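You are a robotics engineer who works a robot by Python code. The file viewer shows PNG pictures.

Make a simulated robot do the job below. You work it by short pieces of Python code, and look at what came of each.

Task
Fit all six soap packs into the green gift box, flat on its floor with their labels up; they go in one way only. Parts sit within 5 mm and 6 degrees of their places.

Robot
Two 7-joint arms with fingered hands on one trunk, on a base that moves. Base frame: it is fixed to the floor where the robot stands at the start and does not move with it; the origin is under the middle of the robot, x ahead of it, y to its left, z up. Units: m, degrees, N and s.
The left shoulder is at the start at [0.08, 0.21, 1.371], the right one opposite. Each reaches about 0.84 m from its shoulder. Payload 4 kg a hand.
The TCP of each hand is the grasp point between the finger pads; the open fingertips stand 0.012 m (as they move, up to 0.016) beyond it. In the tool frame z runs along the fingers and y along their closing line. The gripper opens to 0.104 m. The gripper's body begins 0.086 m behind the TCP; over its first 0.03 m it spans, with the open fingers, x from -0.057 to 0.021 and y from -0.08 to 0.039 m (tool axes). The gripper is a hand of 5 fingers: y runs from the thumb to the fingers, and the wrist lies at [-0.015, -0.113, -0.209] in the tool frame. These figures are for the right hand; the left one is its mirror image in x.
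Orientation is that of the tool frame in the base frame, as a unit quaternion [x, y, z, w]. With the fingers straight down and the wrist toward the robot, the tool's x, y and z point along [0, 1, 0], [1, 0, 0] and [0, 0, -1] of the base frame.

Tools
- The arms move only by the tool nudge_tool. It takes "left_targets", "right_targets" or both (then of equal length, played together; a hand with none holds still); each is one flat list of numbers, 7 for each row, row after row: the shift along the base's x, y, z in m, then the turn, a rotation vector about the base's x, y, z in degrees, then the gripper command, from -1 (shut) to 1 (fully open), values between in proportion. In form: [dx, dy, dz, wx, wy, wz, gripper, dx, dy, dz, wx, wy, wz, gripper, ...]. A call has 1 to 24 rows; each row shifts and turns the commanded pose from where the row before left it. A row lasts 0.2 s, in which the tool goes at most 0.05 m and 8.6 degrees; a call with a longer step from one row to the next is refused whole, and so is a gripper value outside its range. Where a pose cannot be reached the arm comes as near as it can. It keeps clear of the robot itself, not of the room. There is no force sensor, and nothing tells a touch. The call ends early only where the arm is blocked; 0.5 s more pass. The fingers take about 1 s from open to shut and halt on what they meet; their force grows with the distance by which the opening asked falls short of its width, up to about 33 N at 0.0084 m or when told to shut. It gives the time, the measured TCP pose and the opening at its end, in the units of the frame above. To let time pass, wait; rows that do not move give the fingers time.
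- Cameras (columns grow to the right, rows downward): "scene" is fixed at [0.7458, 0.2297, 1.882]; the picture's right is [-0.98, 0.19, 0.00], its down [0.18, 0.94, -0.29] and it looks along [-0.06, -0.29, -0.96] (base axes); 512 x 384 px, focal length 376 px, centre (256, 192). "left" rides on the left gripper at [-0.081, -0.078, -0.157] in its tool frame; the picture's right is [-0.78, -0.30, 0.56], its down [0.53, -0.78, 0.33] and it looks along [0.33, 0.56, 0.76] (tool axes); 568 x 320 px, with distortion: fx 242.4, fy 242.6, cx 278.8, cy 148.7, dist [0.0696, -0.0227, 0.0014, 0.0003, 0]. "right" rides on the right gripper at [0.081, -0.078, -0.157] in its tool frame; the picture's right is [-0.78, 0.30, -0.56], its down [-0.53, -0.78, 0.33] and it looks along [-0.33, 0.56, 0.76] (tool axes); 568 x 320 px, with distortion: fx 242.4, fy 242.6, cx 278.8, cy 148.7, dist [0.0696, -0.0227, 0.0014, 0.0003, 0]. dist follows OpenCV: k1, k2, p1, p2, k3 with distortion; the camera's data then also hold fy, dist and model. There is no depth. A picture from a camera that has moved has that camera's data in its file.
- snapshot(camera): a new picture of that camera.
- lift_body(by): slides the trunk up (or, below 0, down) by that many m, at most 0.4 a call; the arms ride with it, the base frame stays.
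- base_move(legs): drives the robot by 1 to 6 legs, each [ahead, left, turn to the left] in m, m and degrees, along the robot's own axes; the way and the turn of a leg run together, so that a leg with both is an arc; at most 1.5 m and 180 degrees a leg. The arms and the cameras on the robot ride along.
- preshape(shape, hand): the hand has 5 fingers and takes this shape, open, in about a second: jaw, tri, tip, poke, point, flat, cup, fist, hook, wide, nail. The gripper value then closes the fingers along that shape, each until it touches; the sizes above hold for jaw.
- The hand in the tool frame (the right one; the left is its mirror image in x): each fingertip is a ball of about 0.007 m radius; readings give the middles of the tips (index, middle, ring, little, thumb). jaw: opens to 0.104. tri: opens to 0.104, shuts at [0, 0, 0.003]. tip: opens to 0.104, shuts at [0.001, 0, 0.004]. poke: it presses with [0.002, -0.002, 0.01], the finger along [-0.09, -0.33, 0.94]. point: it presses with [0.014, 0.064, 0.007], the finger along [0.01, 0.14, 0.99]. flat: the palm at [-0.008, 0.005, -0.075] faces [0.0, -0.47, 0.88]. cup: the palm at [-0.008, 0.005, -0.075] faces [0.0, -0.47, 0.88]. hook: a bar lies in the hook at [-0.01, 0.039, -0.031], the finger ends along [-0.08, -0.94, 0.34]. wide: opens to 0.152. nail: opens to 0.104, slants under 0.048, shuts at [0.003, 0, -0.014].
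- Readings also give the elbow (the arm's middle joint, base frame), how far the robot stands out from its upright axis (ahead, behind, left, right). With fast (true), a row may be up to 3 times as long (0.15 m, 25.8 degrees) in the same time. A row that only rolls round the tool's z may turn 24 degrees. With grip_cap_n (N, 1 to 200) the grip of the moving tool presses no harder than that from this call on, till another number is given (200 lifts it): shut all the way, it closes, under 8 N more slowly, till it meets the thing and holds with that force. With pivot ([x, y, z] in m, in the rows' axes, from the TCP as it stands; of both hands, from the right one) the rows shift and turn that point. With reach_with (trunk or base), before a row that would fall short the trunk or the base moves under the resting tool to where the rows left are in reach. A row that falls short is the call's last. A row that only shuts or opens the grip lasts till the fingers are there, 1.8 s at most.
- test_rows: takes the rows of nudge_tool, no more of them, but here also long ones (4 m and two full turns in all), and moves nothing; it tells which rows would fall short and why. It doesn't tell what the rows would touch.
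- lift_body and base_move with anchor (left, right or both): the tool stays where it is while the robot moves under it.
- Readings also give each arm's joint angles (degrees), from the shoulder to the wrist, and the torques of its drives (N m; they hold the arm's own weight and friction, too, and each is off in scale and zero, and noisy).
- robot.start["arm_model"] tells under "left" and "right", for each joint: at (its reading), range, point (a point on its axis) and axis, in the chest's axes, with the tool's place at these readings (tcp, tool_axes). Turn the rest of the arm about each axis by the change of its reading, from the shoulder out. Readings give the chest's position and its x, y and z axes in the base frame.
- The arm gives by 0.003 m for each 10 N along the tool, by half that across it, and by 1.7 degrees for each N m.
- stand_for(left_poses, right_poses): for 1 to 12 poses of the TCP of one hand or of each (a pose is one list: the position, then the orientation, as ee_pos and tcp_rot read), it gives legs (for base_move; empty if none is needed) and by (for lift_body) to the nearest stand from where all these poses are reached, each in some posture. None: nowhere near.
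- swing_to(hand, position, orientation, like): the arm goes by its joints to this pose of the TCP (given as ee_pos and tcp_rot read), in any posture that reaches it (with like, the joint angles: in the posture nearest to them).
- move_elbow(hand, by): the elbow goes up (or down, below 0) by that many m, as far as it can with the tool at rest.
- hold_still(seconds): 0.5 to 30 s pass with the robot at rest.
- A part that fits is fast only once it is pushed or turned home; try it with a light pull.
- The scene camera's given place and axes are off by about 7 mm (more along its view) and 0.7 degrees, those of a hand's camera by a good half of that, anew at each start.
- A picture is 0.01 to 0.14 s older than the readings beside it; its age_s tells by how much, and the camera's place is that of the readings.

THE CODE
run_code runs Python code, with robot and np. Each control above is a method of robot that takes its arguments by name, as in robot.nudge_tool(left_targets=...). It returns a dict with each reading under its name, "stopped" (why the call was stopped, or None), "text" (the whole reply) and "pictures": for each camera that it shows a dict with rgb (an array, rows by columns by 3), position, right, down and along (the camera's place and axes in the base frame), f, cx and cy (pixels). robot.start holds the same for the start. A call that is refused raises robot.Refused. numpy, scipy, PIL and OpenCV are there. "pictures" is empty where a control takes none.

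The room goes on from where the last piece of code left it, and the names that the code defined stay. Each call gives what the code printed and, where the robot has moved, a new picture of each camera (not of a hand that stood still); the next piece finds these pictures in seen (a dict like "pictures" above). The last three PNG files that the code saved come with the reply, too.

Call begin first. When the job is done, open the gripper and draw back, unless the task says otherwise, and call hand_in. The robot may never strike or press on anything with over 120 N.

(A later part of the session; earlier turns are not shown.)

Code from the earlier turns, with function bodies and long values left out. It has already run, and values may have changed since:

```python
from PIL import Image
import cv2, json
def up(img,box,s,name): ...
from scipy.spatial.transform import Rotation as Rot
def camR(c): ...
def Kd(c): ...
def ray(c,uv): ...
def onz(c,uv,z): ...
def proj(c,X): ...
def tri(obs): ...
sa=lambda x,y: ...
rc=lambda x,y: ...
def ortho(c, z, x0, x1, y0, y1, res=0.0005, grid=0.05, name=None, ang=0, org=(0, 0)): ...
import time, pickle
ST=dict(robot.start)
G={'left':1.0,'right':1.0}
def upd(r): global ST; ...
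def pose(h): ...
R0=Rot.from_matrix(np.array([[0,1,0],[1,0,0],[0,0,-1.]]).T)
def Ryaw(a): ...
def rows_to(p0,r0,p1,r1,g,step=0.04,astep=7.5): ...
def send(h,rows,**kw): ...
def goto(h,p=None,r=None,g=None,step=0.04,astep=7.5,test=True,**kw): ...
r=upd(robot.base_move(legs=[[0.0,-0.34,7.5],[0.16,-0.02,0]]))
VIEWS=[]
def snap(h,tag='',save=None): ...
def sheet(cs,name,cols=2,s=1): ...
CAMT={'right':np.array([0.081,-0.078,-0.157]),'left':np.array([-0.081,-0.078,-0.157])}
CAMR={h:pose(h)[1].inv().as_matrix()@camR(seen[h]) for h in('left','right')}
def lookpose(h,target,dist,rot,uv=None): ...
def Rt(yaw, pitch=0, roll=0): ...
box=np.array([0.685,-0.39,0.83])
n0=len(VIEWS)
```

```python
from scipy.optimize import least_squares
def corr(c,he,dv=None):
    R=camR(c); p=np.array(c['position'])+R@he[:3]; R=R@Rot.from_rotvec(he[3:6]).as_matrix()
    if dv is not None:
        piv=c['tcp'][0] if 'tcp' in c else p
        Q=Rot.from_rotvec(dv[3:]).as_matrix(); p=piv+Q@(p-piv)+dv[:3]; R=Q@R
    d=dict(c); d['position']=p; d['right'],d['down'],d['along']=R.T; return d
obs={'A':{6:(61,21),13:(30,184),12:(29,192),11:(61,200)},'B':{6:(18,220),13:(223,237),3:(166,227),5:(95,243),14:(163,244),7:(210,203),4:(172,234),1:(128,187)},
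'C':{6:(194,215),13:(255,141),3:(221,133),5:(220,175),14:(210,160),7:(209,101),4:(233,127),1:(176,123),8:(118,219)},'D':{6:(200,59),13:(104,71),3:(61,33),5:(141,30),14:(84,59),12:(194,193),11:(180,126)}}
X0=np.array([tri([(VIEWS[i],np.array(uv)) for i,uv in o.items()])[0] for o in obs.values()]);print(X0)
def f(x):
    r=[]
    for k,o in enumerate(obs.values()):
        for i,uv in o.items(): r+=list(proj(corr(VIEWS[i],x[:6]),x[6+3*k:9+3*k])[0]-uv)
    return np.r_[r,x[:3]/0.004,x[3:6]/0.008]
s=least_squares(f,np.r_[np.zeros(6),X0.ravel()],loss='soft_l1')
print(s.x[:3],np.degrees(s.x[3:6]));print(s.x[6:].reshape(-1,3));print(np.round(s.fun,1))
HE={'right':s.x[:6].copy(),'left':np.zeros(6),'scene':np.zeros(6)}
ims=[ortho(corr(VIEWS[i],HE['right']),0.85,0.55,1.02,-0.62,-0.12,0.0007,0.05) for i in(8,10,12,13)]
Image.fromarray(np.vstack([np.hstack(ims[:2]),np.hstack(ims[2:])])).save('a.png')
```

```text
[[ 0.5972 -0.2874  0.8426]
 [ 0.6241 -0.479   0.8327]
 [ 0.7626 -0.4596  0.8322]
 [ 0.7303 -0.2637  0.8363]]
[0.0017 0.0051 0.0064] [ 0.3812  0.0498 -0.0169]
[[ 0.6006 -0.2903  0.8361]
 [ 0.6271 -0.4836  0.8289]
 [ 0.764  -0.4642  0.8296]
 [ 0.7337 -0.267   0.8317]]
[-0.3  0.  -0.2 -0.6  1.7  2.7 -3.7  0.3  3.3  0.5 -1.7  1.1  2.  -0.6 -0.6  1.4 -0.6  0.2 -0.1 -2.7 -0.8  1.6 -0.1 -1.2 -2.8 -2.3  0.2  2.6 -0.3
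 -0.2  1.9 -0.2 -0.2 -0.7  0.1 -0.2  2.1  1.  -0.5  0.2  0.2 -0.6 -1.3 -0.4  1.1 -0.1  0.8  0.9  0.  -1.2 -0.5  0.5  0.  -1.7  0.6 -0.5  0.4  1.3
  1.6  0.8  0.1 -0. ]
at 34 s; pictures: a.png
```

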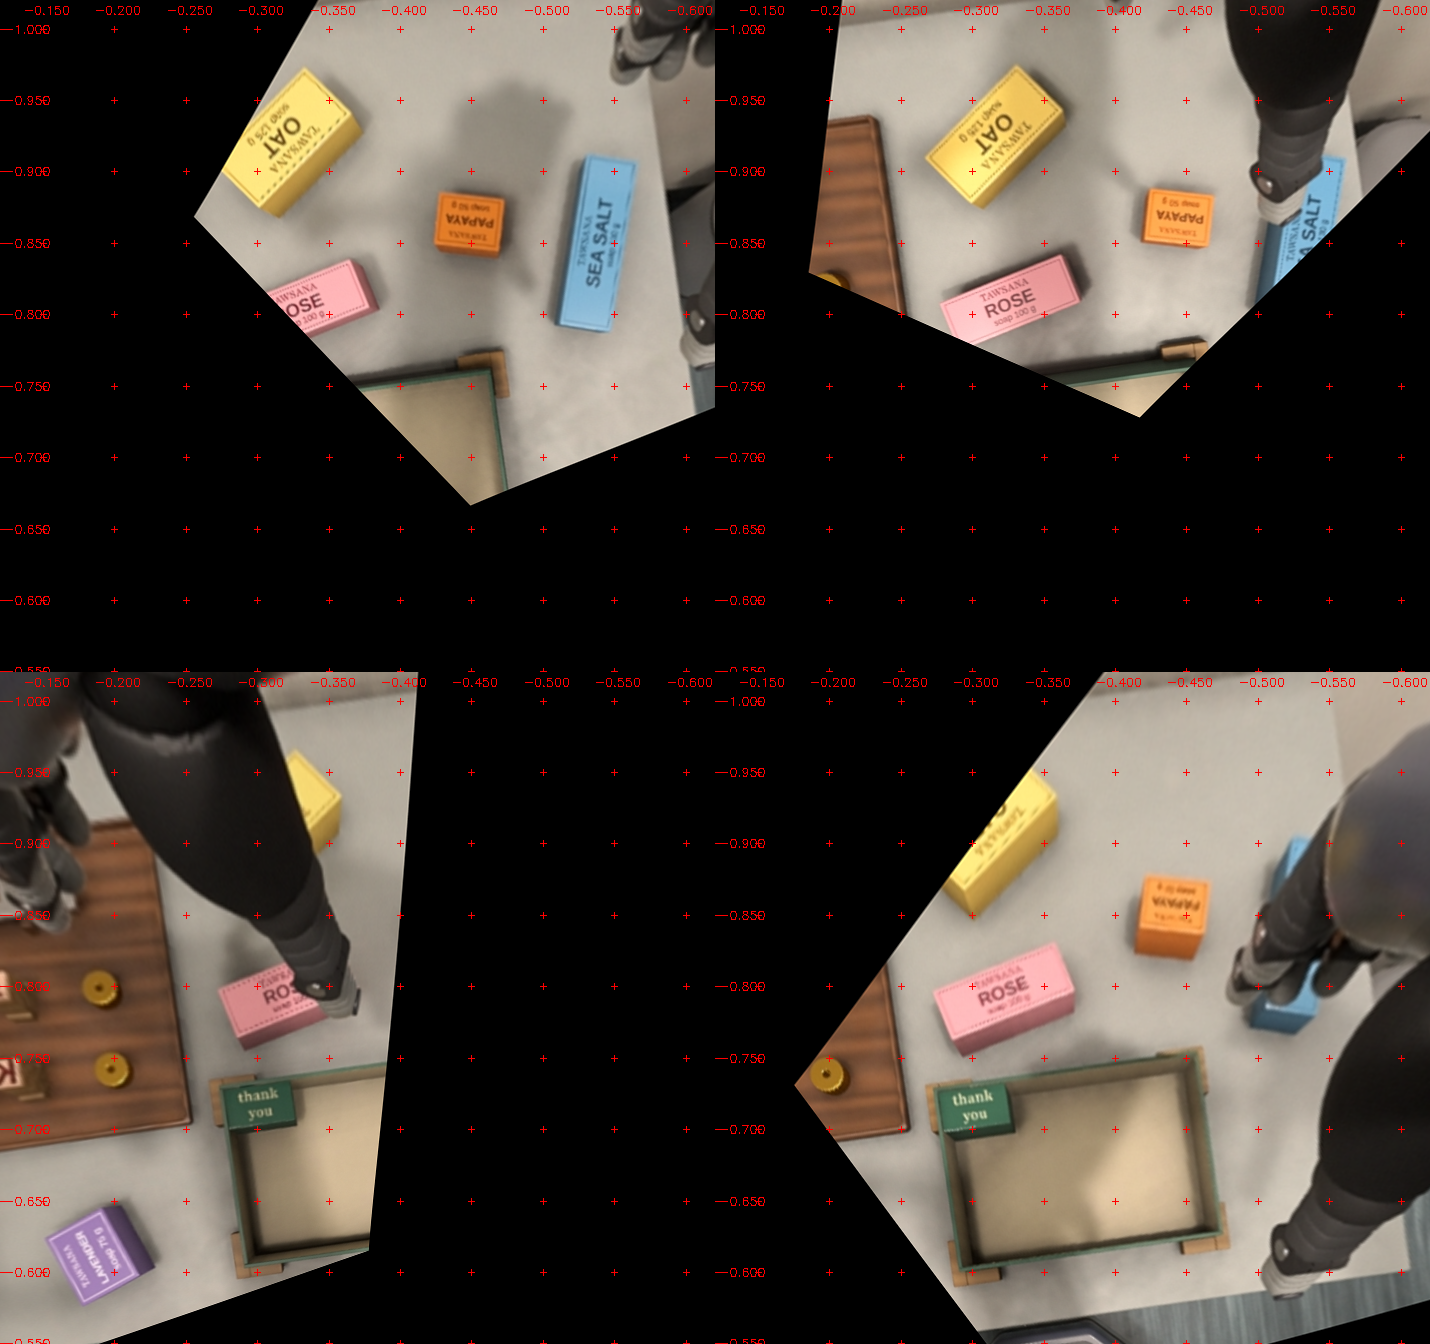

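```python
def o2uv(i,px,py,z=0.85):
    return proj(corr(VIEWS[i],HE['right']),[1.02-py*0.0007,-0.12-px*0.0007,z])[0]
def T(*a):
    X,e=tri([(corr(VIEWS[i],HE['right']),o2uv(i,px,py)) for i,px,py in a]); return X
print('or',T((8,441,192),(10,1147-715,188),(13,1144-715,876-672)),T((8,504,196),(10,1215-715,192),(13,1208-715,880-672)),T((8,436,245),(10,1143-715,242),(13,1141-715,928-672)),T((8,499,250),(10,1211-715,248),(13,1204-715,933-672)))
print('pink',T((8,352,259),(10,1064-715,254),(13,1056-715,943-672)),T((10,941-715,302),(13,934-715,990-672),(12,219,992-672)),T((10,1081-715,298),(8,370,306),(13,1075-715,987-672)))
print('yel',T((8,305,68),(10,1017-715,65),(12,296,750-672)),T((8,353,117),(10,1064-715,113),(13,1056-715,797-672)),T((8,258,206),(10,972-715,203),(13,963-715,885-672)))
print('blue',T((8,586,155),(13,1294-715,838-672)))
for z in(0.833,):
    print(onz(corr(VIEWS[8],HE['right']),[o2uv(8,*p) for p in[(586,155),(637,163),(608,331),(559,322)]],z))
    print(onz(corr(VIEWS[12],HE['right']),[o2uv(12,p[0],p[1]-672) for p in[(46,1239),(101,1208),(139,1272),(84,1303)]],z))
up(VIEWS[13]['rgb'],(0,0,330,260),4,'a.png');up(VIEWS[12]['rgb'],(0,40,300,320),4,'b.png')
```

```text
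or [ 0.893  -0.4247  0.8301] [ 0.889  -0.4728  0.8327] [ 0.8524 -0.4216  0.8331] [ 0.8477 -0.469   0.8358]
pink [ 0.8429 -0.3601  0.8311] [ 0.8072 -0.2684  0.8302] [ 0.8091 -0.3737  0.8325]
yel [ 0.9828 -0.3269  0.834 ] [ 0.9474 -0.3608  0.834 ] [ 0.8804 -0.293   0.8369]
blue [ 0.9182 -0.5332  0.8345]
[[ 0.9187 -0.5337  0.833 ]
 [ 0.9128 -0.5714  0.833 ]
 [ 0.7887 -0.55    0.833 ]
 [ 0.7953 -0.5138  0.833 ]]
[[ 0.6209 -0.1406  0.833 ]
 [ 0.6439 -0.1814  0.833 ]
 [ 0.5964 -0.2096  0.833 ]
 [ 0.5734 -0.1688  0.833 ]]
at 34 s; pictures: a.png, b.png
```

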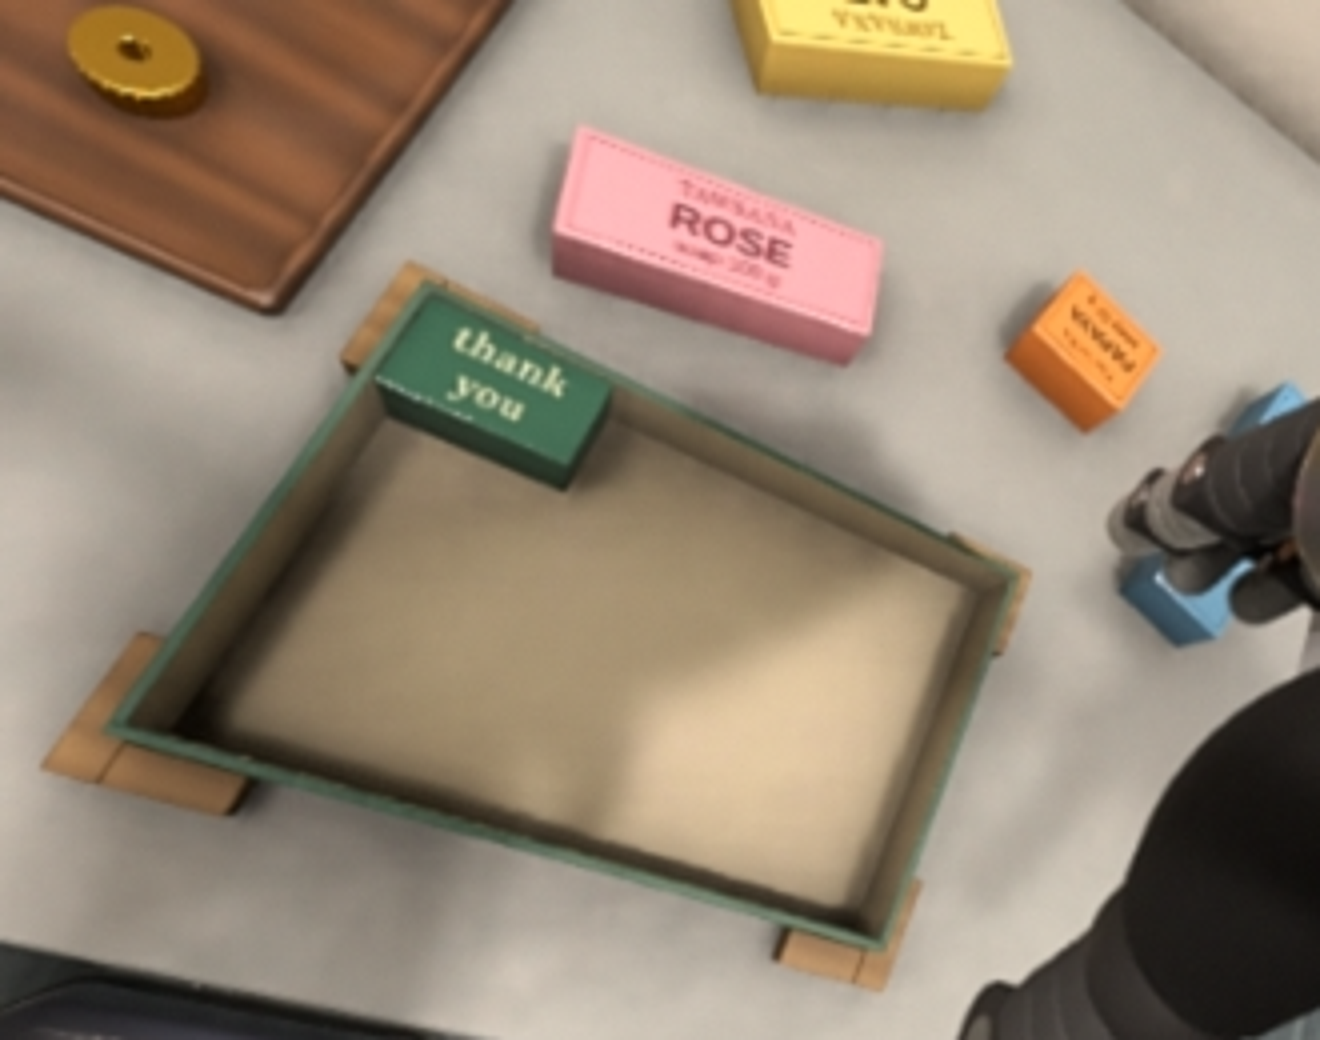

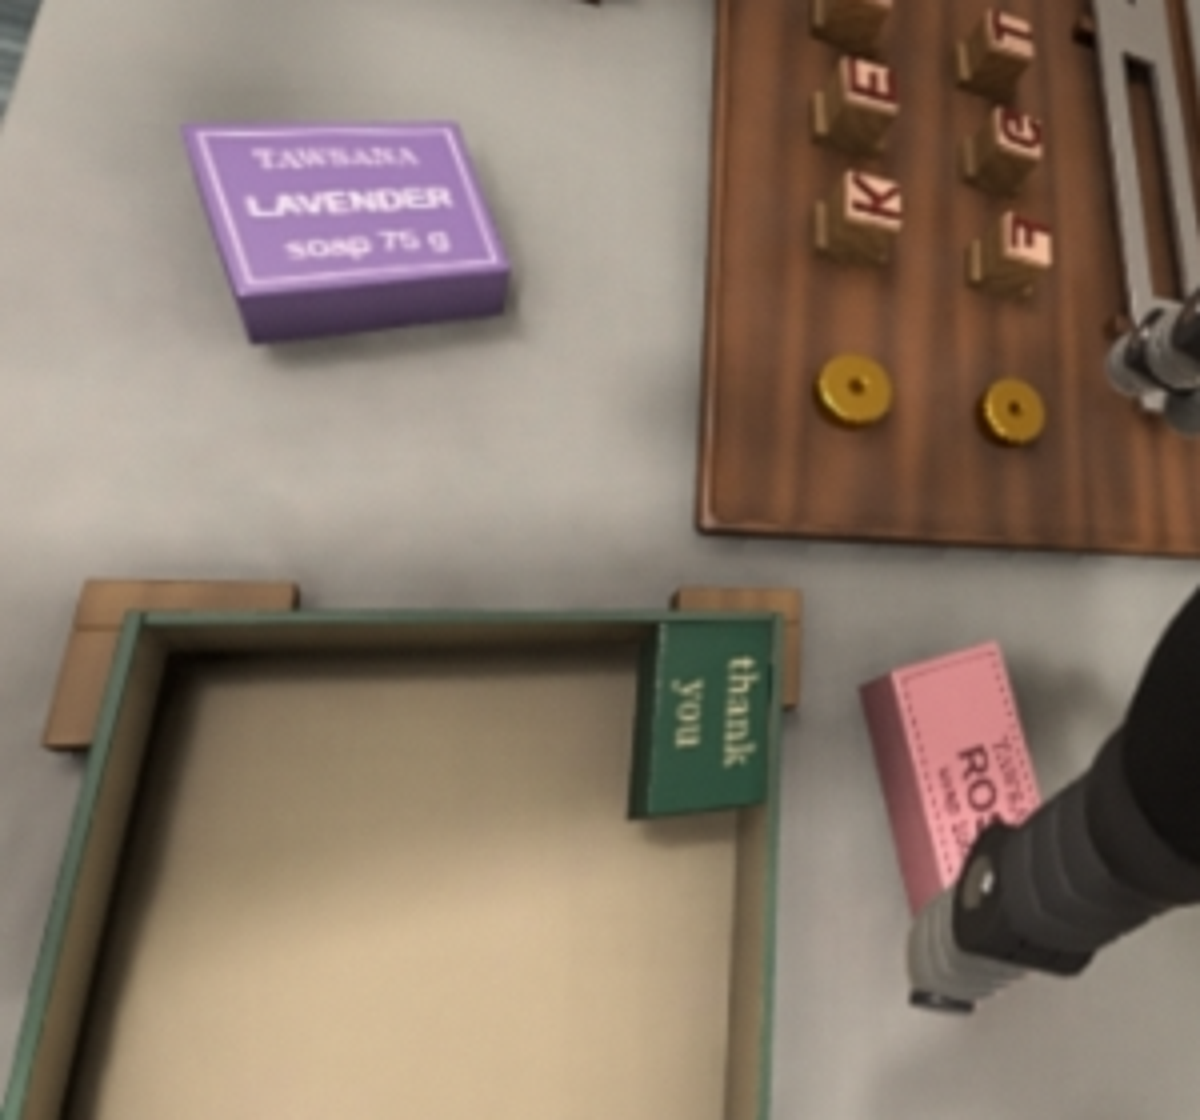

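```python
from scipy.ndimage import map_coordinates
import scipy.sparse as sp
hm=np.zeros((320,568),'u1')
cv2.fillPoly(hm,[np.array([(275,135),(283,115),(335,92),(375,92),(420,122),(520,178),(545,198),(568,195),(568,320),(385,320),(362,242),(275,284),(240,297),(224,293),(226,268),(245,243),(270,226),(290,183),(325,163),(325,158),(290,152)])],1)
hm=cv2.dilate(hm,np.ones((9,9),'u1'))
HM={'right':hm,'left':np.roll(hm[:,::-1],-9,1)|hm[:,::-1]}
# packs: x,y,yaw(deg, of the long side),L,W,ztop
OB={'orange':[0.8705,-0.447,85,0.048,0.041,0.833],'pink':[0.808,-0.321,111,0.099,0.037,0.832],'yellow':[0.9316,-0.310,-27-18+0,0.095,0.049,0.834],'blue':[0.8537,-0.542,9.5,0.125,0.038,0.833],'lav':[0.6086,-0.175,30.5,0.055,0.047,0.833]}
OB['yellow'][2]=135
BOX=dict(x=0.6814,y=-0.376,a=7.7,X=0.131,Y=0.191,t=0.003,zr=0.831,zf=0.805,bx=0.032,by=0.051,zb=0.831,zt=0.802)
def rect(x,y,a,L,W,z):
    a=np.radians(a);u=np.array([np.cos(a),np.sin(a),0]);v=np.array([-u[1],u[0],0]);c=np.array([x,y,z])
    return np.array([c+u*L/2+v*W/2,c-u*L/2+v*W/2,c-u*L/2-v*W/2,c+u*L/2-v*W/2])
def b2w(B,u,v,z=0):
    a=np.radians(B['a']); return np.array([B['x']+np.cos(a)*u-np.sin(a)*v,B['y']+np.sin(a)*u+np.cos(a)*v,z])
def edges(OB,B):
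    E={};solids=[]
    for n,o in OB.items():
        zb=o[6] if len(o)>6 else B['zt']
        t=rect(*o[:6]);b=rect(*o[:5],zb)
        for k in range(4):
            E[n,'t',k]=(t[k],t[(k+1)%4]);E[n,'b',k]=(b[k],b[(k+1)%4]);E[n,'v',k]=(t[k],b[k])
        solids.append((o[0],o[1],o[2],o[3],o[4],zb,o[5]))
    i=rect(B['x'],B['y'],B['a'],B['X'],B['Y'],B['zr']);o=rect(B['x'],B['y'],B['a'],B['X']+2*B['t'],B['Y']+2*B['t'],B['zr'])
    for k in range(4):
        E['box','i',k]=(i[k],i[(k+1)%4]);E['box','o',k]=(o[k],o[(k+1)%4])
    for s in(1,-1):
        c=b2w(B,s*(B['X']+B['t'])/2,0);solids.append((c[0],c[1],B['a'],B['t'],B['Y']+2*B['t'],B['zt'],B['zr']))
        c=b2w(B,0,s*(B['Y']+B['t'])/2);solids.append((c[0],c[1],B['a'],B['X']+2*B['t'],B['t'],B['zt'],B['zr']))
    c=b2w(B,(B['X']-B['bx'])/2,(B['Y']-B['by'])/2)
    t=rect(c[0],c[1],B['a'],B['bx'],B['by'],B['zb']);b=rect(c[0],c[1],B['a'],B['bx'],B['by'],B['zf'])
    for k in(1,2): E['blk','t',k]=(t[k],t[k+1]);E['blk','b',k]=(b[k],b[k+1])
    for k in(1,2,3): E['blk','v',k]=(t[k],b[k])
    solids.append((c[0],c[1],B['a'],B['bx'],B['by'],B['zf'],B['zb']))
    return E,solids
def visible(p,X,solids,m=0.0003):
    ok=np.ones(len(X),bool)
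    for x,y,a,L,W,z0,z1 in solids:
        Q=Rot.from_euler('z',a,degrees=True).as_matrix(); c=np.array([x,y,(z0+z1)/2]);h=np.array([L,W,z1-z0])/2-m
        o=(X-c)@Q; d=(p-X)@Q+1e-12
        t1=(-h-o)/d;t2=(h-o)/d
        tn=np.minimum(t1,t2).max(1);tf=np.maximum(t1,t2).min(1)
        ok&=~((tn<tf)&(tf>0))
    return ok
def cv(c): return corr(c,HE[c['cam']],c.get('dv'))
def overlay(c,OB,B,box=None,s=3,name=None):
    cc=cv(c);E,so=edges(OB,B)
    im=cv2.resize(c['rgb'],None,fx=s,fy=s,interpolation=cv2.INTER_CUBIC)
    for k,(a,b) in E.items():
        X=a+(b-a)*np.linspace(0,1,max(3,int(np.linalg.norm(b-a)/0.003)))[:,None]
        Y=(X-cc['position'])@camR(cc)
        ok=visible(cc['position'],X,so)&(Y[:,2]>0.02)&(np.hypot(Y[:,0],Y[:,1])<1.6*Y[:,2])
        if ok.any():
            for u in proj(cc,X[ok]): cv2.circle(im,(int(round((u[0]+.5)*s-.5)),int(round((u[1]+.5)*s-.5))),1,(255,0,0) if k[0] not in('orange','pink') else (0,0,255),-1)
    if box: im=im[box[1]*s:box[3]*s,box[0]*s:box[2]*s]
    if name: Image.fromarray(im).save(name)
    return im
def mosaic(ims,name,cols=2):
    h=max(i.shape[0] for i in ims);w=max(i.shape[1] for i in ims)
    out=np.zeros((h*((len(ims)+cols-1)//cols),w*cols,3),'u1')
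    for k,i in enumerate(ims): out[k//cols*h:k//cols*h+i.shape[0],k%cols*w:k%cols*w+i.shape[1]]=i
    Image.fromarray(out).save(name)
OB['pink'][2]=111;OB['yellow'][2]=-41+0;
d=np.array([0.9474,-0.3608])-np.array([0.8804,-0.293]);OB['yellow'][2]=np.degrees(np.arctan2(d[1],d[0]))
OB['blue'][2]=-9.5; OB['lav'][2]=30.5;OB['orange'][2]=85;OB['pink'][2]=-68.7
mosaic([overlay(VIEWS[i],OB,BOX,(0,0,330,290),2) for i in(8,10,12,13,6,3)],'a.png')
```

```text
at 34 s; pictures: a.png
```

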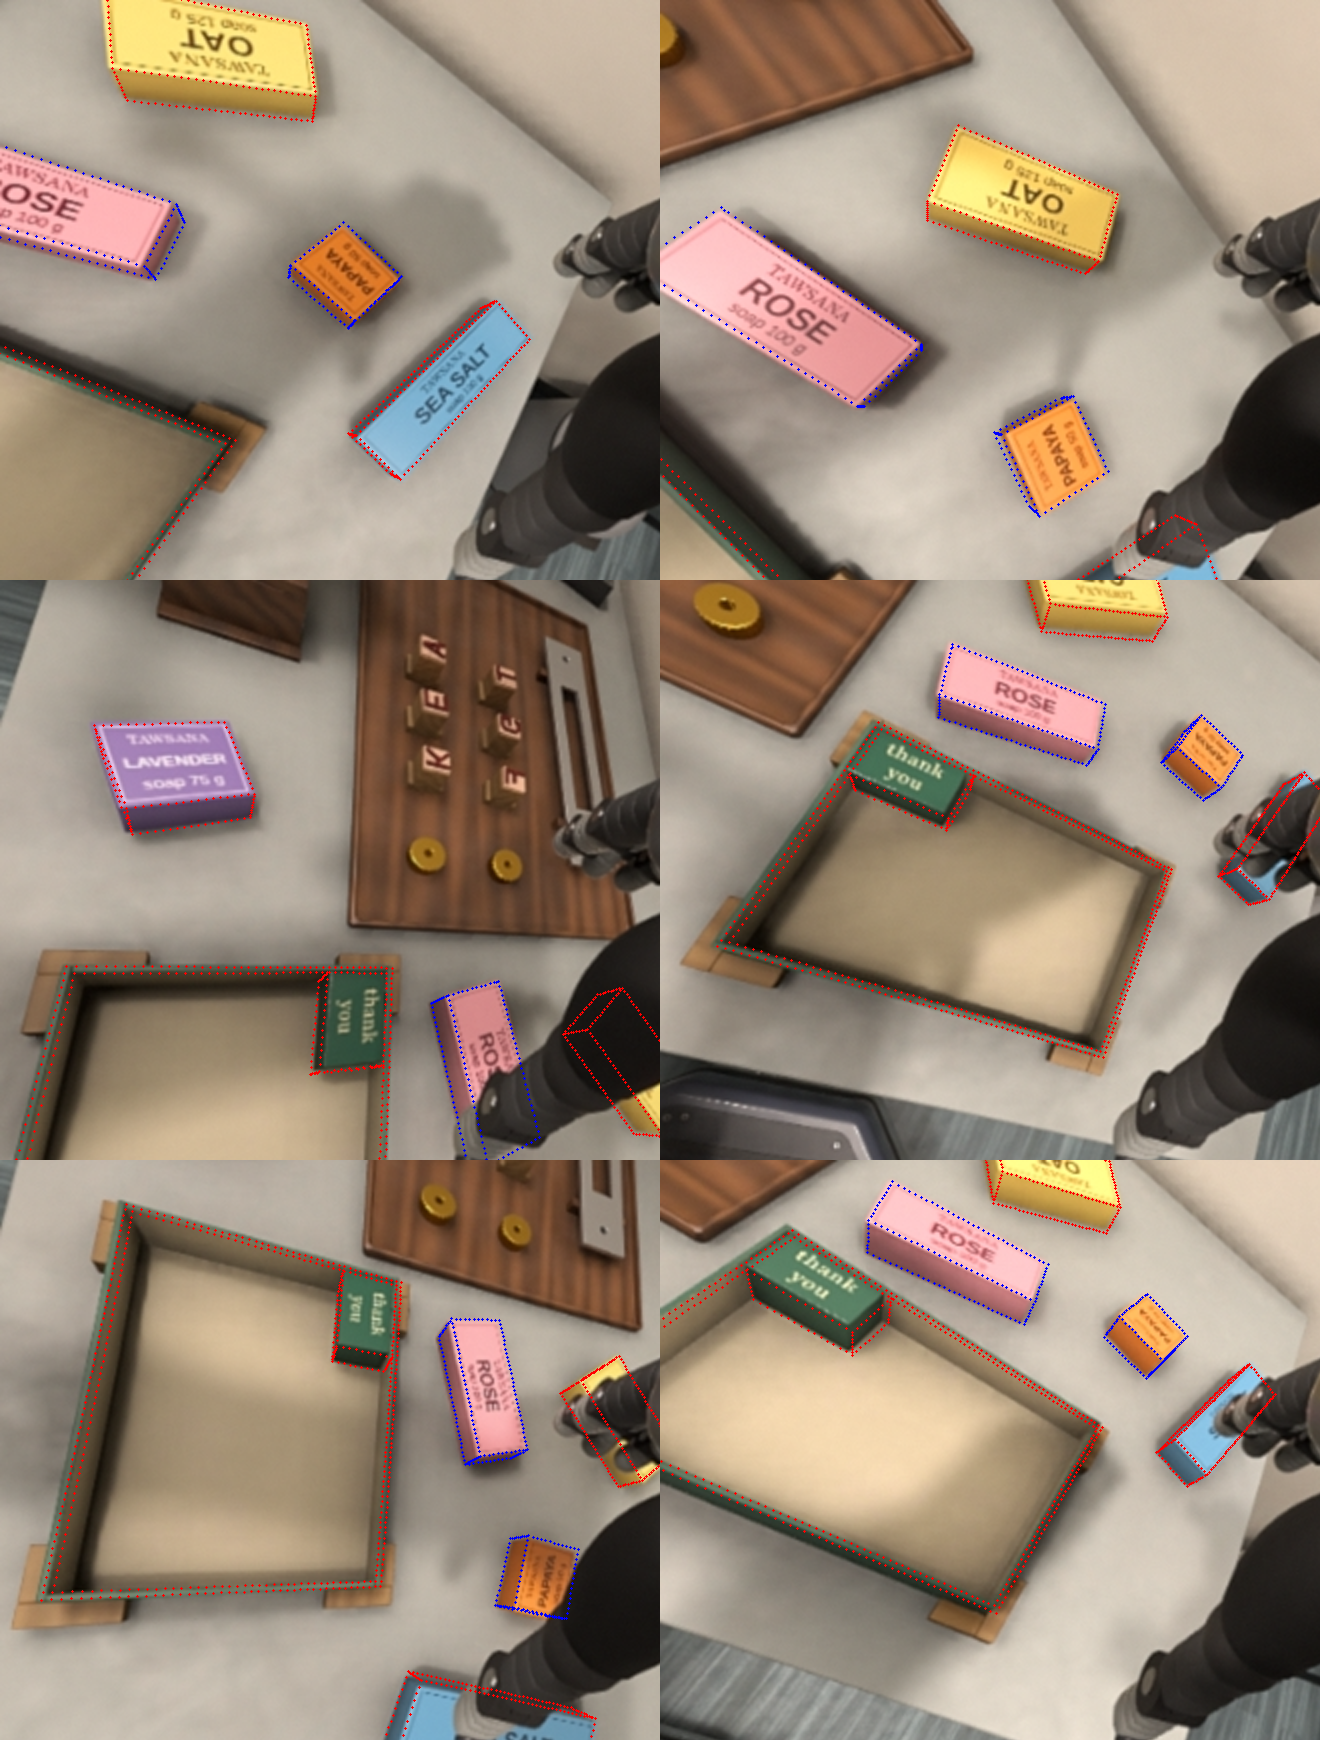

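```python
def raylabel(c,uv,solids):
    d=ray(c,uv);p=np.array(c['position']);best=np.full(len(d),1e9);lab=np.zeros(len(d),int)
    for j,(x,y,a,L,W,z0,z1) in enumerate(solids):
        Q=Rot.from_euler('z',a,degrees=True).as_matrix(); cc=np.array([x,y,(z0+z1)/2]);h=np.array([L,W,z1-z0])/2
        o=(p-cc)@Q; dd=d@Q+1e-12
        t1=(-h-o)/dd;t2=(h-o)/dd; tm=np.minimum(t1,t2)
        tn=tm.max(1);tf=np.maximum(t1,t2).min(1)
        hit=(tn<tf)&(tn>0)&(tn<best)
        best[hit]=tn[hit];lab[hit]=(j+1)*4+tm.argmax(1)[hit]
    return lab
def measure(c,OB,B,sr=3.0,only=None,mask=None,sp_=0.005):
    cc=cv(c);E,so=edges(OB,B);img=c['rgb'].astype('f4');H,W=img.shape[:2];out=[]
    if mask is None: mask=c.get('mask',HM.get(c['cam']))
    nP=len(OB)
    for key,(a,b) in E.items():
        if only and key[0] not in only: continue
        Ln=np.linalg.norm(b-a);n=max(2,int(Ln/sp_/(2 if key[0]=='box' else 1)));ts=(np.arange(n)+.5)/n*(1-0.004/Ln)+0.002/Ln
        X=a+(b-a)*ts[:,None];Y=(X-cc['position'])@camR(cc)
        ok=visible(cc['position'],X,so)&(Y[:,2]>0.02)&(np.hypot(Y[:,0],Y[:,1])<1.5*Y[:,2])
        if not ok.any(): continue
        X=X[ok];ts=ts[ok];u=proj(cc,X);tn=proj(cc,X+(b-a)/Ln*1e-3)-u;ln=np.linalg.norm(tn,axis=1);tn/=ln[:,None];nn=np.c_[-tn[:,1],tn[:,0]]
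        wd=1.6 if key[0]=='box' else 2.2
        l=[raylabel(cc,u+nn*o,so) for o in(-wd,-0.3,0.3,wd)]
        for j in range(len(X)):
            if not(4<u[j,0]<W-5 and 4<u[j,1]<H-5) or ln[j]*Ln*1e3<5: continue
            if mask is not None and mask[int(u[j,1]),int(u[j,0])]: continue
            lm,lp=l[1][j],l[2][j]
            if lm==lp or l[0][j]!=lm or l[3][j]!=lp: continue
            s_=np.arange(-sr-1,sr+1.01,0.25)
            pts=u[j]+nn[j]*s_[:,None,None]+tn[j]*np.array([-1.5,-.5,.5,1.5])[None,:,None]
            pr=np.stack([map_coordinates(img[...,ch],[pts[...,1],pts[...,0]],order=1,mode='nearest').mean(1) for ch in range(3)],-1)
            g=pr[6:]-pr[:-6];sg=s_[3:-3]
            mag=np.linalg.norm(g,axis=1)
            om,op=lm//4,lp//4
            if key[0]=='box':
                if key[1]=='o' and om and op: continue
                if key[1]=='i' and (om==nP+5 or op==nP+5): continue
                sgn=1 if (lp%4==2 and nP<op<=nP+4) else -1
                sc=sgn*((g[:,1]-g[:,0])); thr=6
            elif om==op:
                if 2 not in(lm%4,lp%4): continue
                sgn=1 if lp%4==2 else -1
                sc=sgn*g.sum(1)/1.7; thr=12
            else:
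                sc=mag; thr=15
                if key[0] in COL:
                    sgn=1 if op==list(OB).index(key[0])+1 else -1
                    sc=sgn*g@COL[key[0]]; thr=8
            k=np.argmax(sc*np.exp(-0.5*(sg/(sr*1.2))**2))
            while 0<k<len(sc)-1 and max(sc[k-1],sc[k+1])>sc[k]: k+=1 if sc[k+1]>sc[k-1] else -1
            if k in(0,len(sc)-1) or sc[k]<thr: continue
            lo,hi=max(0,k-4),min(len(sc),k+5);w=np.clip(sc[lo:hi]-0.5*sc[k],0,None);off=(w*sg[lo:hi]).sum()/w.sum()
            out.append((key,ts[j],u[j]+nn[j]*off,nn[j]))
    return out
def chrom(v):
    v=np.array(v,float);g=np.array([1,.96,.9]);g/=np.linalg.norm(g);v-=g*(v@g);return v/np.linalg.norm(v)
COL={'orange':chrom((240,130,30)),'pink':chrom((235,140,155)),'yellow':chrom((240,205,80)),'blue':chrom((100,170,210)),'lav':chrom((160,110,190))}
def fproj(c,X):
    Y=(X-c['position'])@np.array([c['right'],c['down'],c['along']]).T; K,d=Kd(c)
    x=Y[:,0]/Y[:,2];y=Y[:,1]/Y[:,2];r2=x*x+y*y;f=1+d[0]*r2+d[1]*r2*r2
    return np.c_[K[0,0]*(x*f+2*d[2]*x*y+d[3]*(r2+2*x*x))+K[0,2],K[1,1]*(y*f+d[2]*(r2+2*y*y)+2*d[3]*x*y)+K[1,2]]
def fit(ids,OB,B,sr=3,fob=None,fbox=None,fhe=('right',),fdv=True,only=None,sig=(0.001,0.2),verbose=True,wpx=1.2):
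    if fob is None: fob={n:range(6) for n in OB}
    if fbox is None: fbox=list(B)
    M={i:measure(VIEWS[i],OB,B,sr,only) for i in ids}; ids=[i for i in ids if len(M[i])>0]
    keys=list(edges(OB,B)[0]);ki={k:j for j,k in enumerate(keys)}
    D={i:(np.array([ki[m[0]] for m in M[i]]),np.array([m[1] for m in M[i]]),np.array([m[2] for m in M[i]]),np.array([m[3] for m in M[i]])) for i in ids}
    pl=[(n,j) for n in fob for j in fob[n]];n1=len(pl);n2=n1+len(fbox);n3=n2+6*len(fhe)
    sc=np.array([1 if j==2 else 1e-3 for n,j in pl]+[1 if k=='a' else 1e-3 for k in fbox]+[1e-3]*(6*len(fhe))+[1e-3]*(6*len(ids)*fdv))
    x0=np.r_[[OB[n][j] for n,j in pl],[B[k] for k in fbox],np.ravel([HE[h] for h in fhe]),np.ravel([VIEWS[i].get('dv',np.zeros(6)) for i in ids]) if fdv else []]
    def unpack(y):
        x=x0+y*sc;ob={n:list(o) for n,o in OB.items()};b=dict(B);he=dict(HE)
        for (n,j),v in zip(pl,x): ob[n][j]=v
        for k,v in zip(fbox,x[n1:]): b[k]=v
        for j,h in enumerate(fhe): he[h]=x[n2+6*j:n2+6*j+6]
        dv={i:(x[n3+6*j:n3+6*j+6] if fdv else VIEWS[i].get('dv')) for j,i in enumerate(ids)}
        return ob,b,he,dv
    cache={}
    def res(y,raw=False):
        ob,b,he,dv=unpack(y);k=y[:n2].tobytes()
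        if k not in cache:
            E=edges(ob,b)[0];cache[k]=np.array([E[q] for q in keys])
        EA=cache[k];r=[];pr=[]
        for i in ids:
            e,t,u,nn=D[i];c=VIEWS[i];X=EA[e,0]+(EA[e,1]-EA[e,0])*t[:,None]
            r.append(((fproj(corr(c,he[c['cam']],dv[i]),X)-u)*nn).sum(1))
            if fdv:
                s0=c.get('sig',sig if c['cam']!='scene' else (1e-5,1e-3)); pr+=list(dv[i][:3]/s0[0])+list(dv[i][3:]/np.radians(s0[1]))
        if raw: return r
        r=np.concatenate(r); r=np.sign(r)*0.4*np.sqrt(np.log1p((r/0.4)**2))*wpx
        for h in fhe: pr+=list(he[h][:3]/(0.004 if h!='scene' else 0.008))+list(he[h][3:]/(0.007 if h!='scene' else 0.012))
        return np.r_[r,pr,y[:n2]*0.02]
    s=least_squares(res,np.zeros(len(x0)),method='lm',diff_step=None,max_nfev=12*len(x0),xtol=1e-4,ftol=1e-4)
    ob,b,he,dv=unpack(s.x);OB.update(ob);B.update(b);HE.update(he)
    if fdv:
        for i in ids: VIEWS[i]['dv']=dv[i]
    if verbose:
        r=res(s.x,True);print({i:(len(q),round(float(np.median(abs(q))),2)) for i,q in zip(ids,r)})
        sd=np.sqrt(np.diag(np.linalg.pinv(s.jac.T@s.jac)))
        for n in fob: print(n,np.array(OB[n]),np.round([sd[j] for j,p in enumerate(pl) if p[0]==n],1))
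        if fbox: print({k:round(float(v),4) for k,v in B.items()},np.round(sd[n1:n2],1))
        for j,h in enumerate(fhe): print(h,HE[h][:3]*1e3,np.degrees(HE[h][3:]),np.round(sd[n2+6*j:n2+6*j+6],1))
ids=[1]+list(range(3,15))
t=time.time()
for sr in(4,3): fit(ids,OB,BOX,sr);print(time.time()-t)
```

```text
{1: (361, 0.12), 3: (346, 0.16), 4: (264, 0.12), 5: (292, 0.1), 6: (292, 0.13), 7: (318, 0.13), 8: (285, 0.09), 9: (149, 0.12), 10: (218, 0.17), 11: (290, 0.14), 12: (175, 0.13), 13: (333, 0.12), 14: (426, 0.11)}
orange [ 0.8725 -0.4484 83.3718  0.0485  0.039   0.8329] [1.  1.  0.3 0.2 0.2 2.1]
pink [  0.8092  -0.3206 -68.5498   0.0985   0.0392   0.8333] [0.9 0.9 0.2 0.3 0.2 2.1]
yellow [  0.9355  -0.3096 -45.0884   0.0983   0.049    0.8332] [1.2 1.1 0.2 0.4 0.3 2.1]
blue [ 0.8564 -0.545  -9.4895  0.1285  0.039   0.8324] [1.1 1.  0.2 0.5 0.2 2.1]
lav [ 0.6095 -0.1719 28.3602  0.0585  0.0484  0.8338] [1.  1.4 0.5 0.8 0.6 2.7]
{'x': 0.6817, 'y': -0.3753, 'a': 7.6466, 'X': 0.1306, 'Y': 0.1904, 't': 0.0035, 'zr': 0.8383, 'zf': 0.806, 'bx': 0.0298, 'by': 0.0495, 'zb': 0.836, 'zt': 0.8038} [0.7 0.7 0.2 0.4 0.6 0.1 2.1 2.1 0.2 0.2 2.1 2.1]
right [6.1368 1.5027 5.1002] [-0.1528 -0.1296  0.1427] [1.5 1.  1.9 2.1 1.8 2.5]
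22.706913709640503
{1: (384, 0.11), 3: (337, 0.18), 4: (276, 0.11), 5: (312, 0.1), 6: (294, 0.12), 7: (323, 0.12), 8: (268, 0.05), 9: (129, 0.09), 10: (218, 0.15), 11: (286, 0.15), 12: (178, 0.13), 13: (312, 0.11), 14: (425, 0.07)}
orange [ 0.8725 -0.4484 83.2891  0.0485  0.039   0.8331] [1.  1.  0.3 0.2 0.2 2.1]
pink [  0.8092  -0.3206 -68.5597   0.0986   0.0392   0.8336] [0.9 0.9 0.2 0.3 0.2 2.1]
yellow [  0.9355  -0.3097 -45.0831   0.0984   0.049    0.8334] [1.2 1.1 0.2 0.4 0.3 2.1]
blue [ 0.8562 -0.5449 -9.4636  0.1287  0.0389  0.8328] [1.1 1.  0.2 0.5 0.2 2.1]
lav [ 0.6096 -0.1719 28.1521  0.0586  0.0484  0.8341] [1.4 3.7 0.5 1.4 1.3 7.2]
{'x': 0.6817, 'y': -0.3752, 'a': 7.6196, 'X': 0.1306, 'Y': 0.1904, 't': 0.0034, 'zr': 0.8386, 'zf': 0.8063, 'bx': 0.0298, 'by': 0.0495, 'zb': 0.8363, 'zt': 0.8041} [0.7 0.7 0.2 0.4 0.6 0.1 2.  2.1 0.2 0.2 2.1 2.1]
right [6.0669 1.3884 4.9658] [-0.164  -0.1015  0.1583] [1.4 1.  1.9 2.1 1.8 2.5]
32.37052607536316
at 34 s; pictures: none, as the robot has not moved
```

```python
sz={'blue':(13,4),'pink':(10,4),'yellow':(10,5),'char':(8,5),'lav':(6,5),'orange':(5,4)}
g0=np.zeros((13,19),int);g0[10:,14:]=9
sols=[]
def rec(g,left,pl):
    if not left: sols.append(dict(pl));return
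    u,v=np.argwhere(g==0)[0]
    for n in left:
        for a,b in{sz[n],sz[n][::-1]}:
            if u+a<=13 and v+b<=19 and not g[u:u+a,v:v+b].any():
                h=g.copy();h[u:u+a,v:v+b]=1;rec(h,[m for m in left if m!=n],pl+[(n,(int(u),int(v),a,b))])
rec(g0,list(sz),[]);print(*sols,sep='\n')
OB['char']=[0.895,0.226,-7,0.0785,0.049,0.8333]
mosaic([overlay(VIEWS[0],OB,BOX,(120,30,320,190),5),overlay(VIEWS[0],OB,BOX,(160,280,260,360),8)],'a.png')
mosaic([overlay(VIEWS[i],OB,BOX,(0,0,330,290),2) for i in(8,12,13,6)],'b.png')
```

```text
{'blue': (0, 0, 13, 4), 'char': (0, 4, 8, 5), 'pink': (0, 9, 4, 10), 'orange': (4, 9, 4, 5), 'lav': (4, 14, 6, 5), 'yellow': (8, 4, 5, 10)}
at 34 s; pictures: a.png, b.png
```

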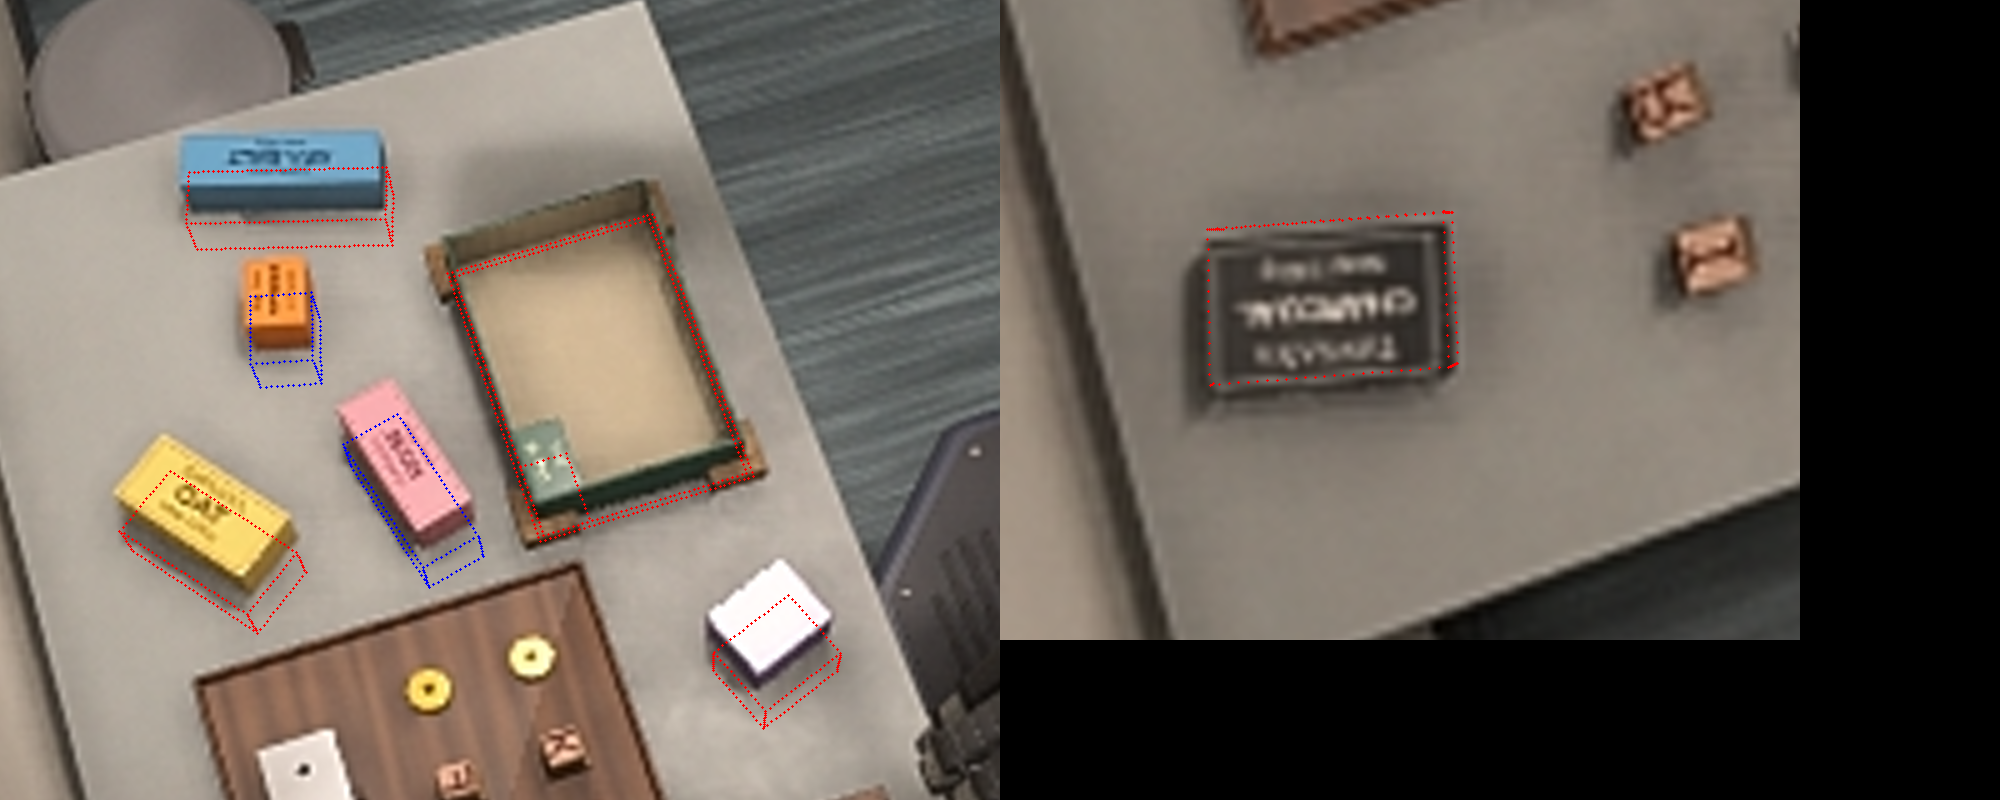

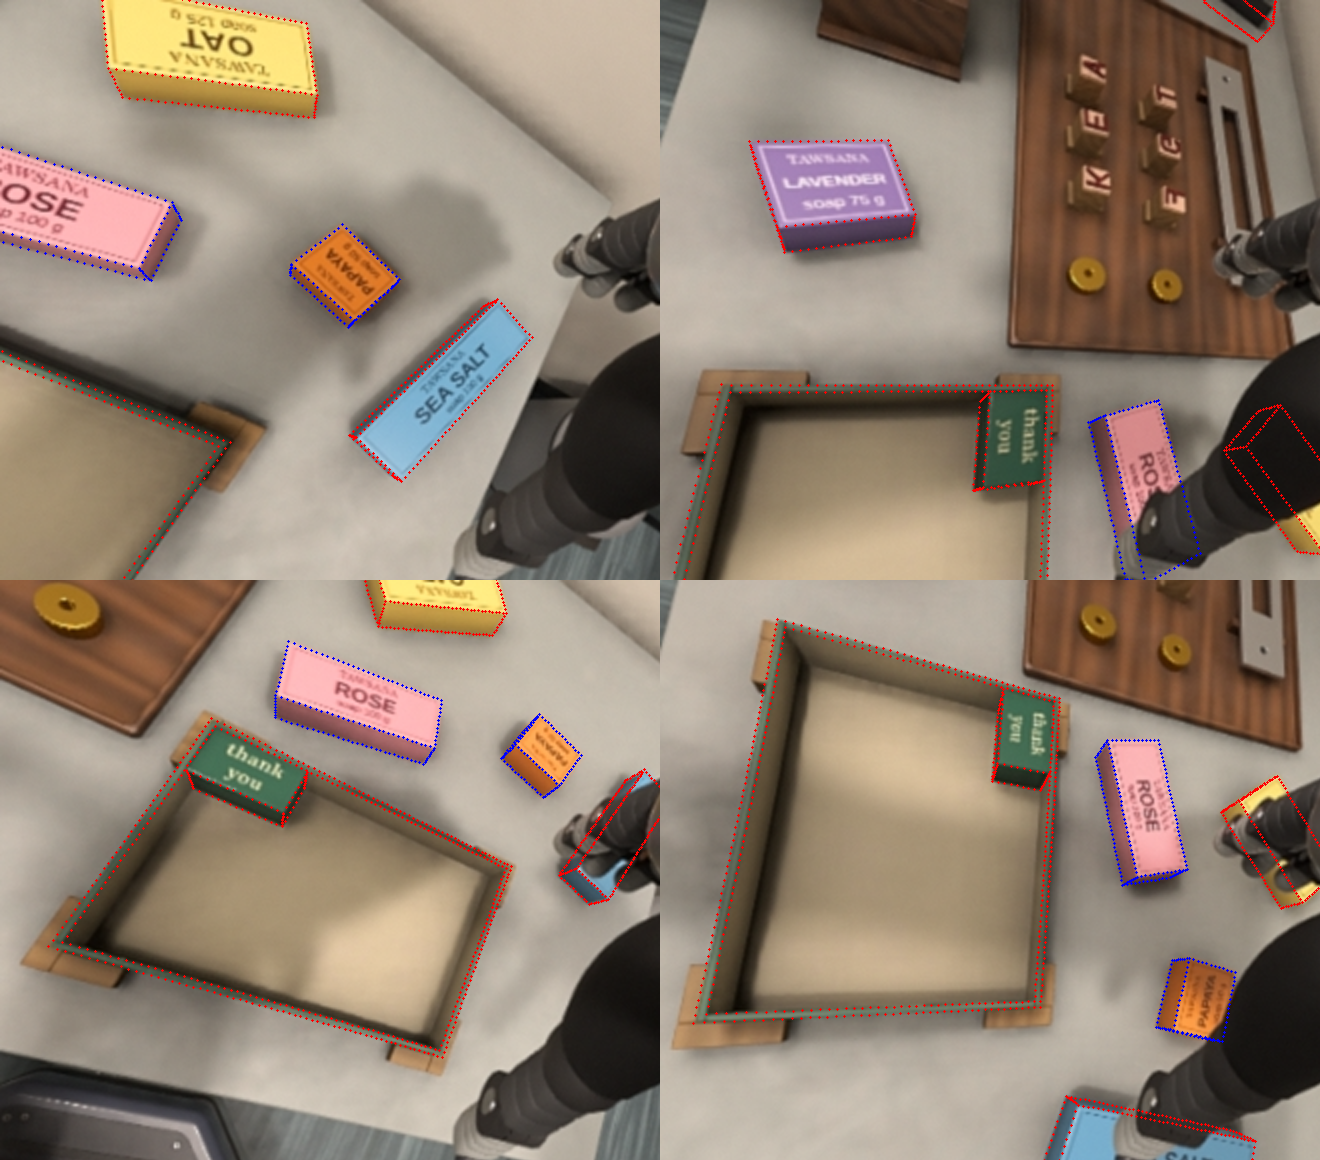

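```python
SOL=sols[0]
def slot(n,B=None):
    B=B or BOX;u,v,a,b=SOL[n];return b2w(B,(u+a/2-6.5)*0.01,(v+b/2-9.5)*0.01)
def pl(p,yaw,z): return [float(p[0]),float(p[1]),z]+[float(q) for q in Ryaw(yaw).as_quat()]
poses=[pl(OB['blue'],80.5,0.835),pl(slot('blue'),97.6,0.85),pl(OB['blue'],80.5,0.92),pl(slot('blue'),97.6,0.92),pl(OB['yellow'],45,0.835),pl(OB['yellow'],45,0.92),pl(OB['lav'],28,0.835),pl(slot('pink'),7.6,0.85),pl(slot('pink'),7.6,0.92),pl(slot('lav'),7.6,0.85),pl(OB['orange'],-6.7,0.835)]
print(robot.stand_for(right_poses=poses)['text'])
r=upd(robot.preshape(shape='tri',hand='right'));print(r['right_fingertips'],r['right_gripper_width'])
cs=[snap('right')]
for g in(0.4,0.15,-0.05,-0.25,-0.4):
    r=send('right',[[0,0,0,0,0,0,g]]);print(g,r['right_gripper_width'],r['right_fingertips'],r['right_ee_pos'])
    if g in(0.15,-0.25,-0.4): cs.append(snap('right'))
r=send('right',[[0,0,0,0,0,0,1]])
sheet(cs,'a.png')
```

```text
legs: [[0.15, -0.075, 0.0]]
by: -0.2
[[0.0085, 0.0583, 0.0031], [-0.0085, 0.0586, 0.0039], [-0.0247, -0.0075, -0.0503], [-0.0369, -0.0089, -0.0568], [-0.0003, -0.0591, 0.0015]] 0.1022
0.4 0.0727 [[0.0097, 0.044, 0.0041], [-0.0084, 0.0431, 0.0035], [-0.0248, -0.0063, -0.055], [-0.0358, -0.0098, -0.0605], [-0.0002, -0.0435, 0.003]] [0.6574, -0.4177, 1.0463]
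0.15 0.0588 [[0.0094, 0.037, 0.0041], [-0.0095, 0.0376, 0.004], [-0.0248, -0.0063, -0.055], [-0.0366, -0.0079, -0.0615], [0.0003, -0.0363, 0.0027]] [0.6574, -0.4177, 1.0463]
-0.05 0.048 [[0.0088, 0.0309, 0.0035], [-0.009, 0.0311, 0.0044], [-0.0248, -0.0063, -0.055], [-0.0366, -0.0079, -0.0615], [0.0, -0.0314, 0.0031]] [0.6574, -0.4177, 1.0463]
-0.25 0.0363 [[0.0087, 0.0268, 0.0038], [-0.0084, 0.0258, 0.0031], [-0.0248, -0.0063, -0.055], [-0.0368, -0.0076, -0.0616], [-0.0004, -0.0263, 0.0028]] [0.6574, -0.4177, 1.0463]
-0.4 0.027 [[0.0088, 0.0201, 0.0041], [-0.0089, 0.0214, 0.0041], [-0.0244, -0.0067, -0.0559], [-0.0362, -0.0083, -0.0632], [0.0, -0.0167, 0.0016]] [0.6574, -0.4177, 1.0463]
at 45 s; pictures: scene, right, a.png
```

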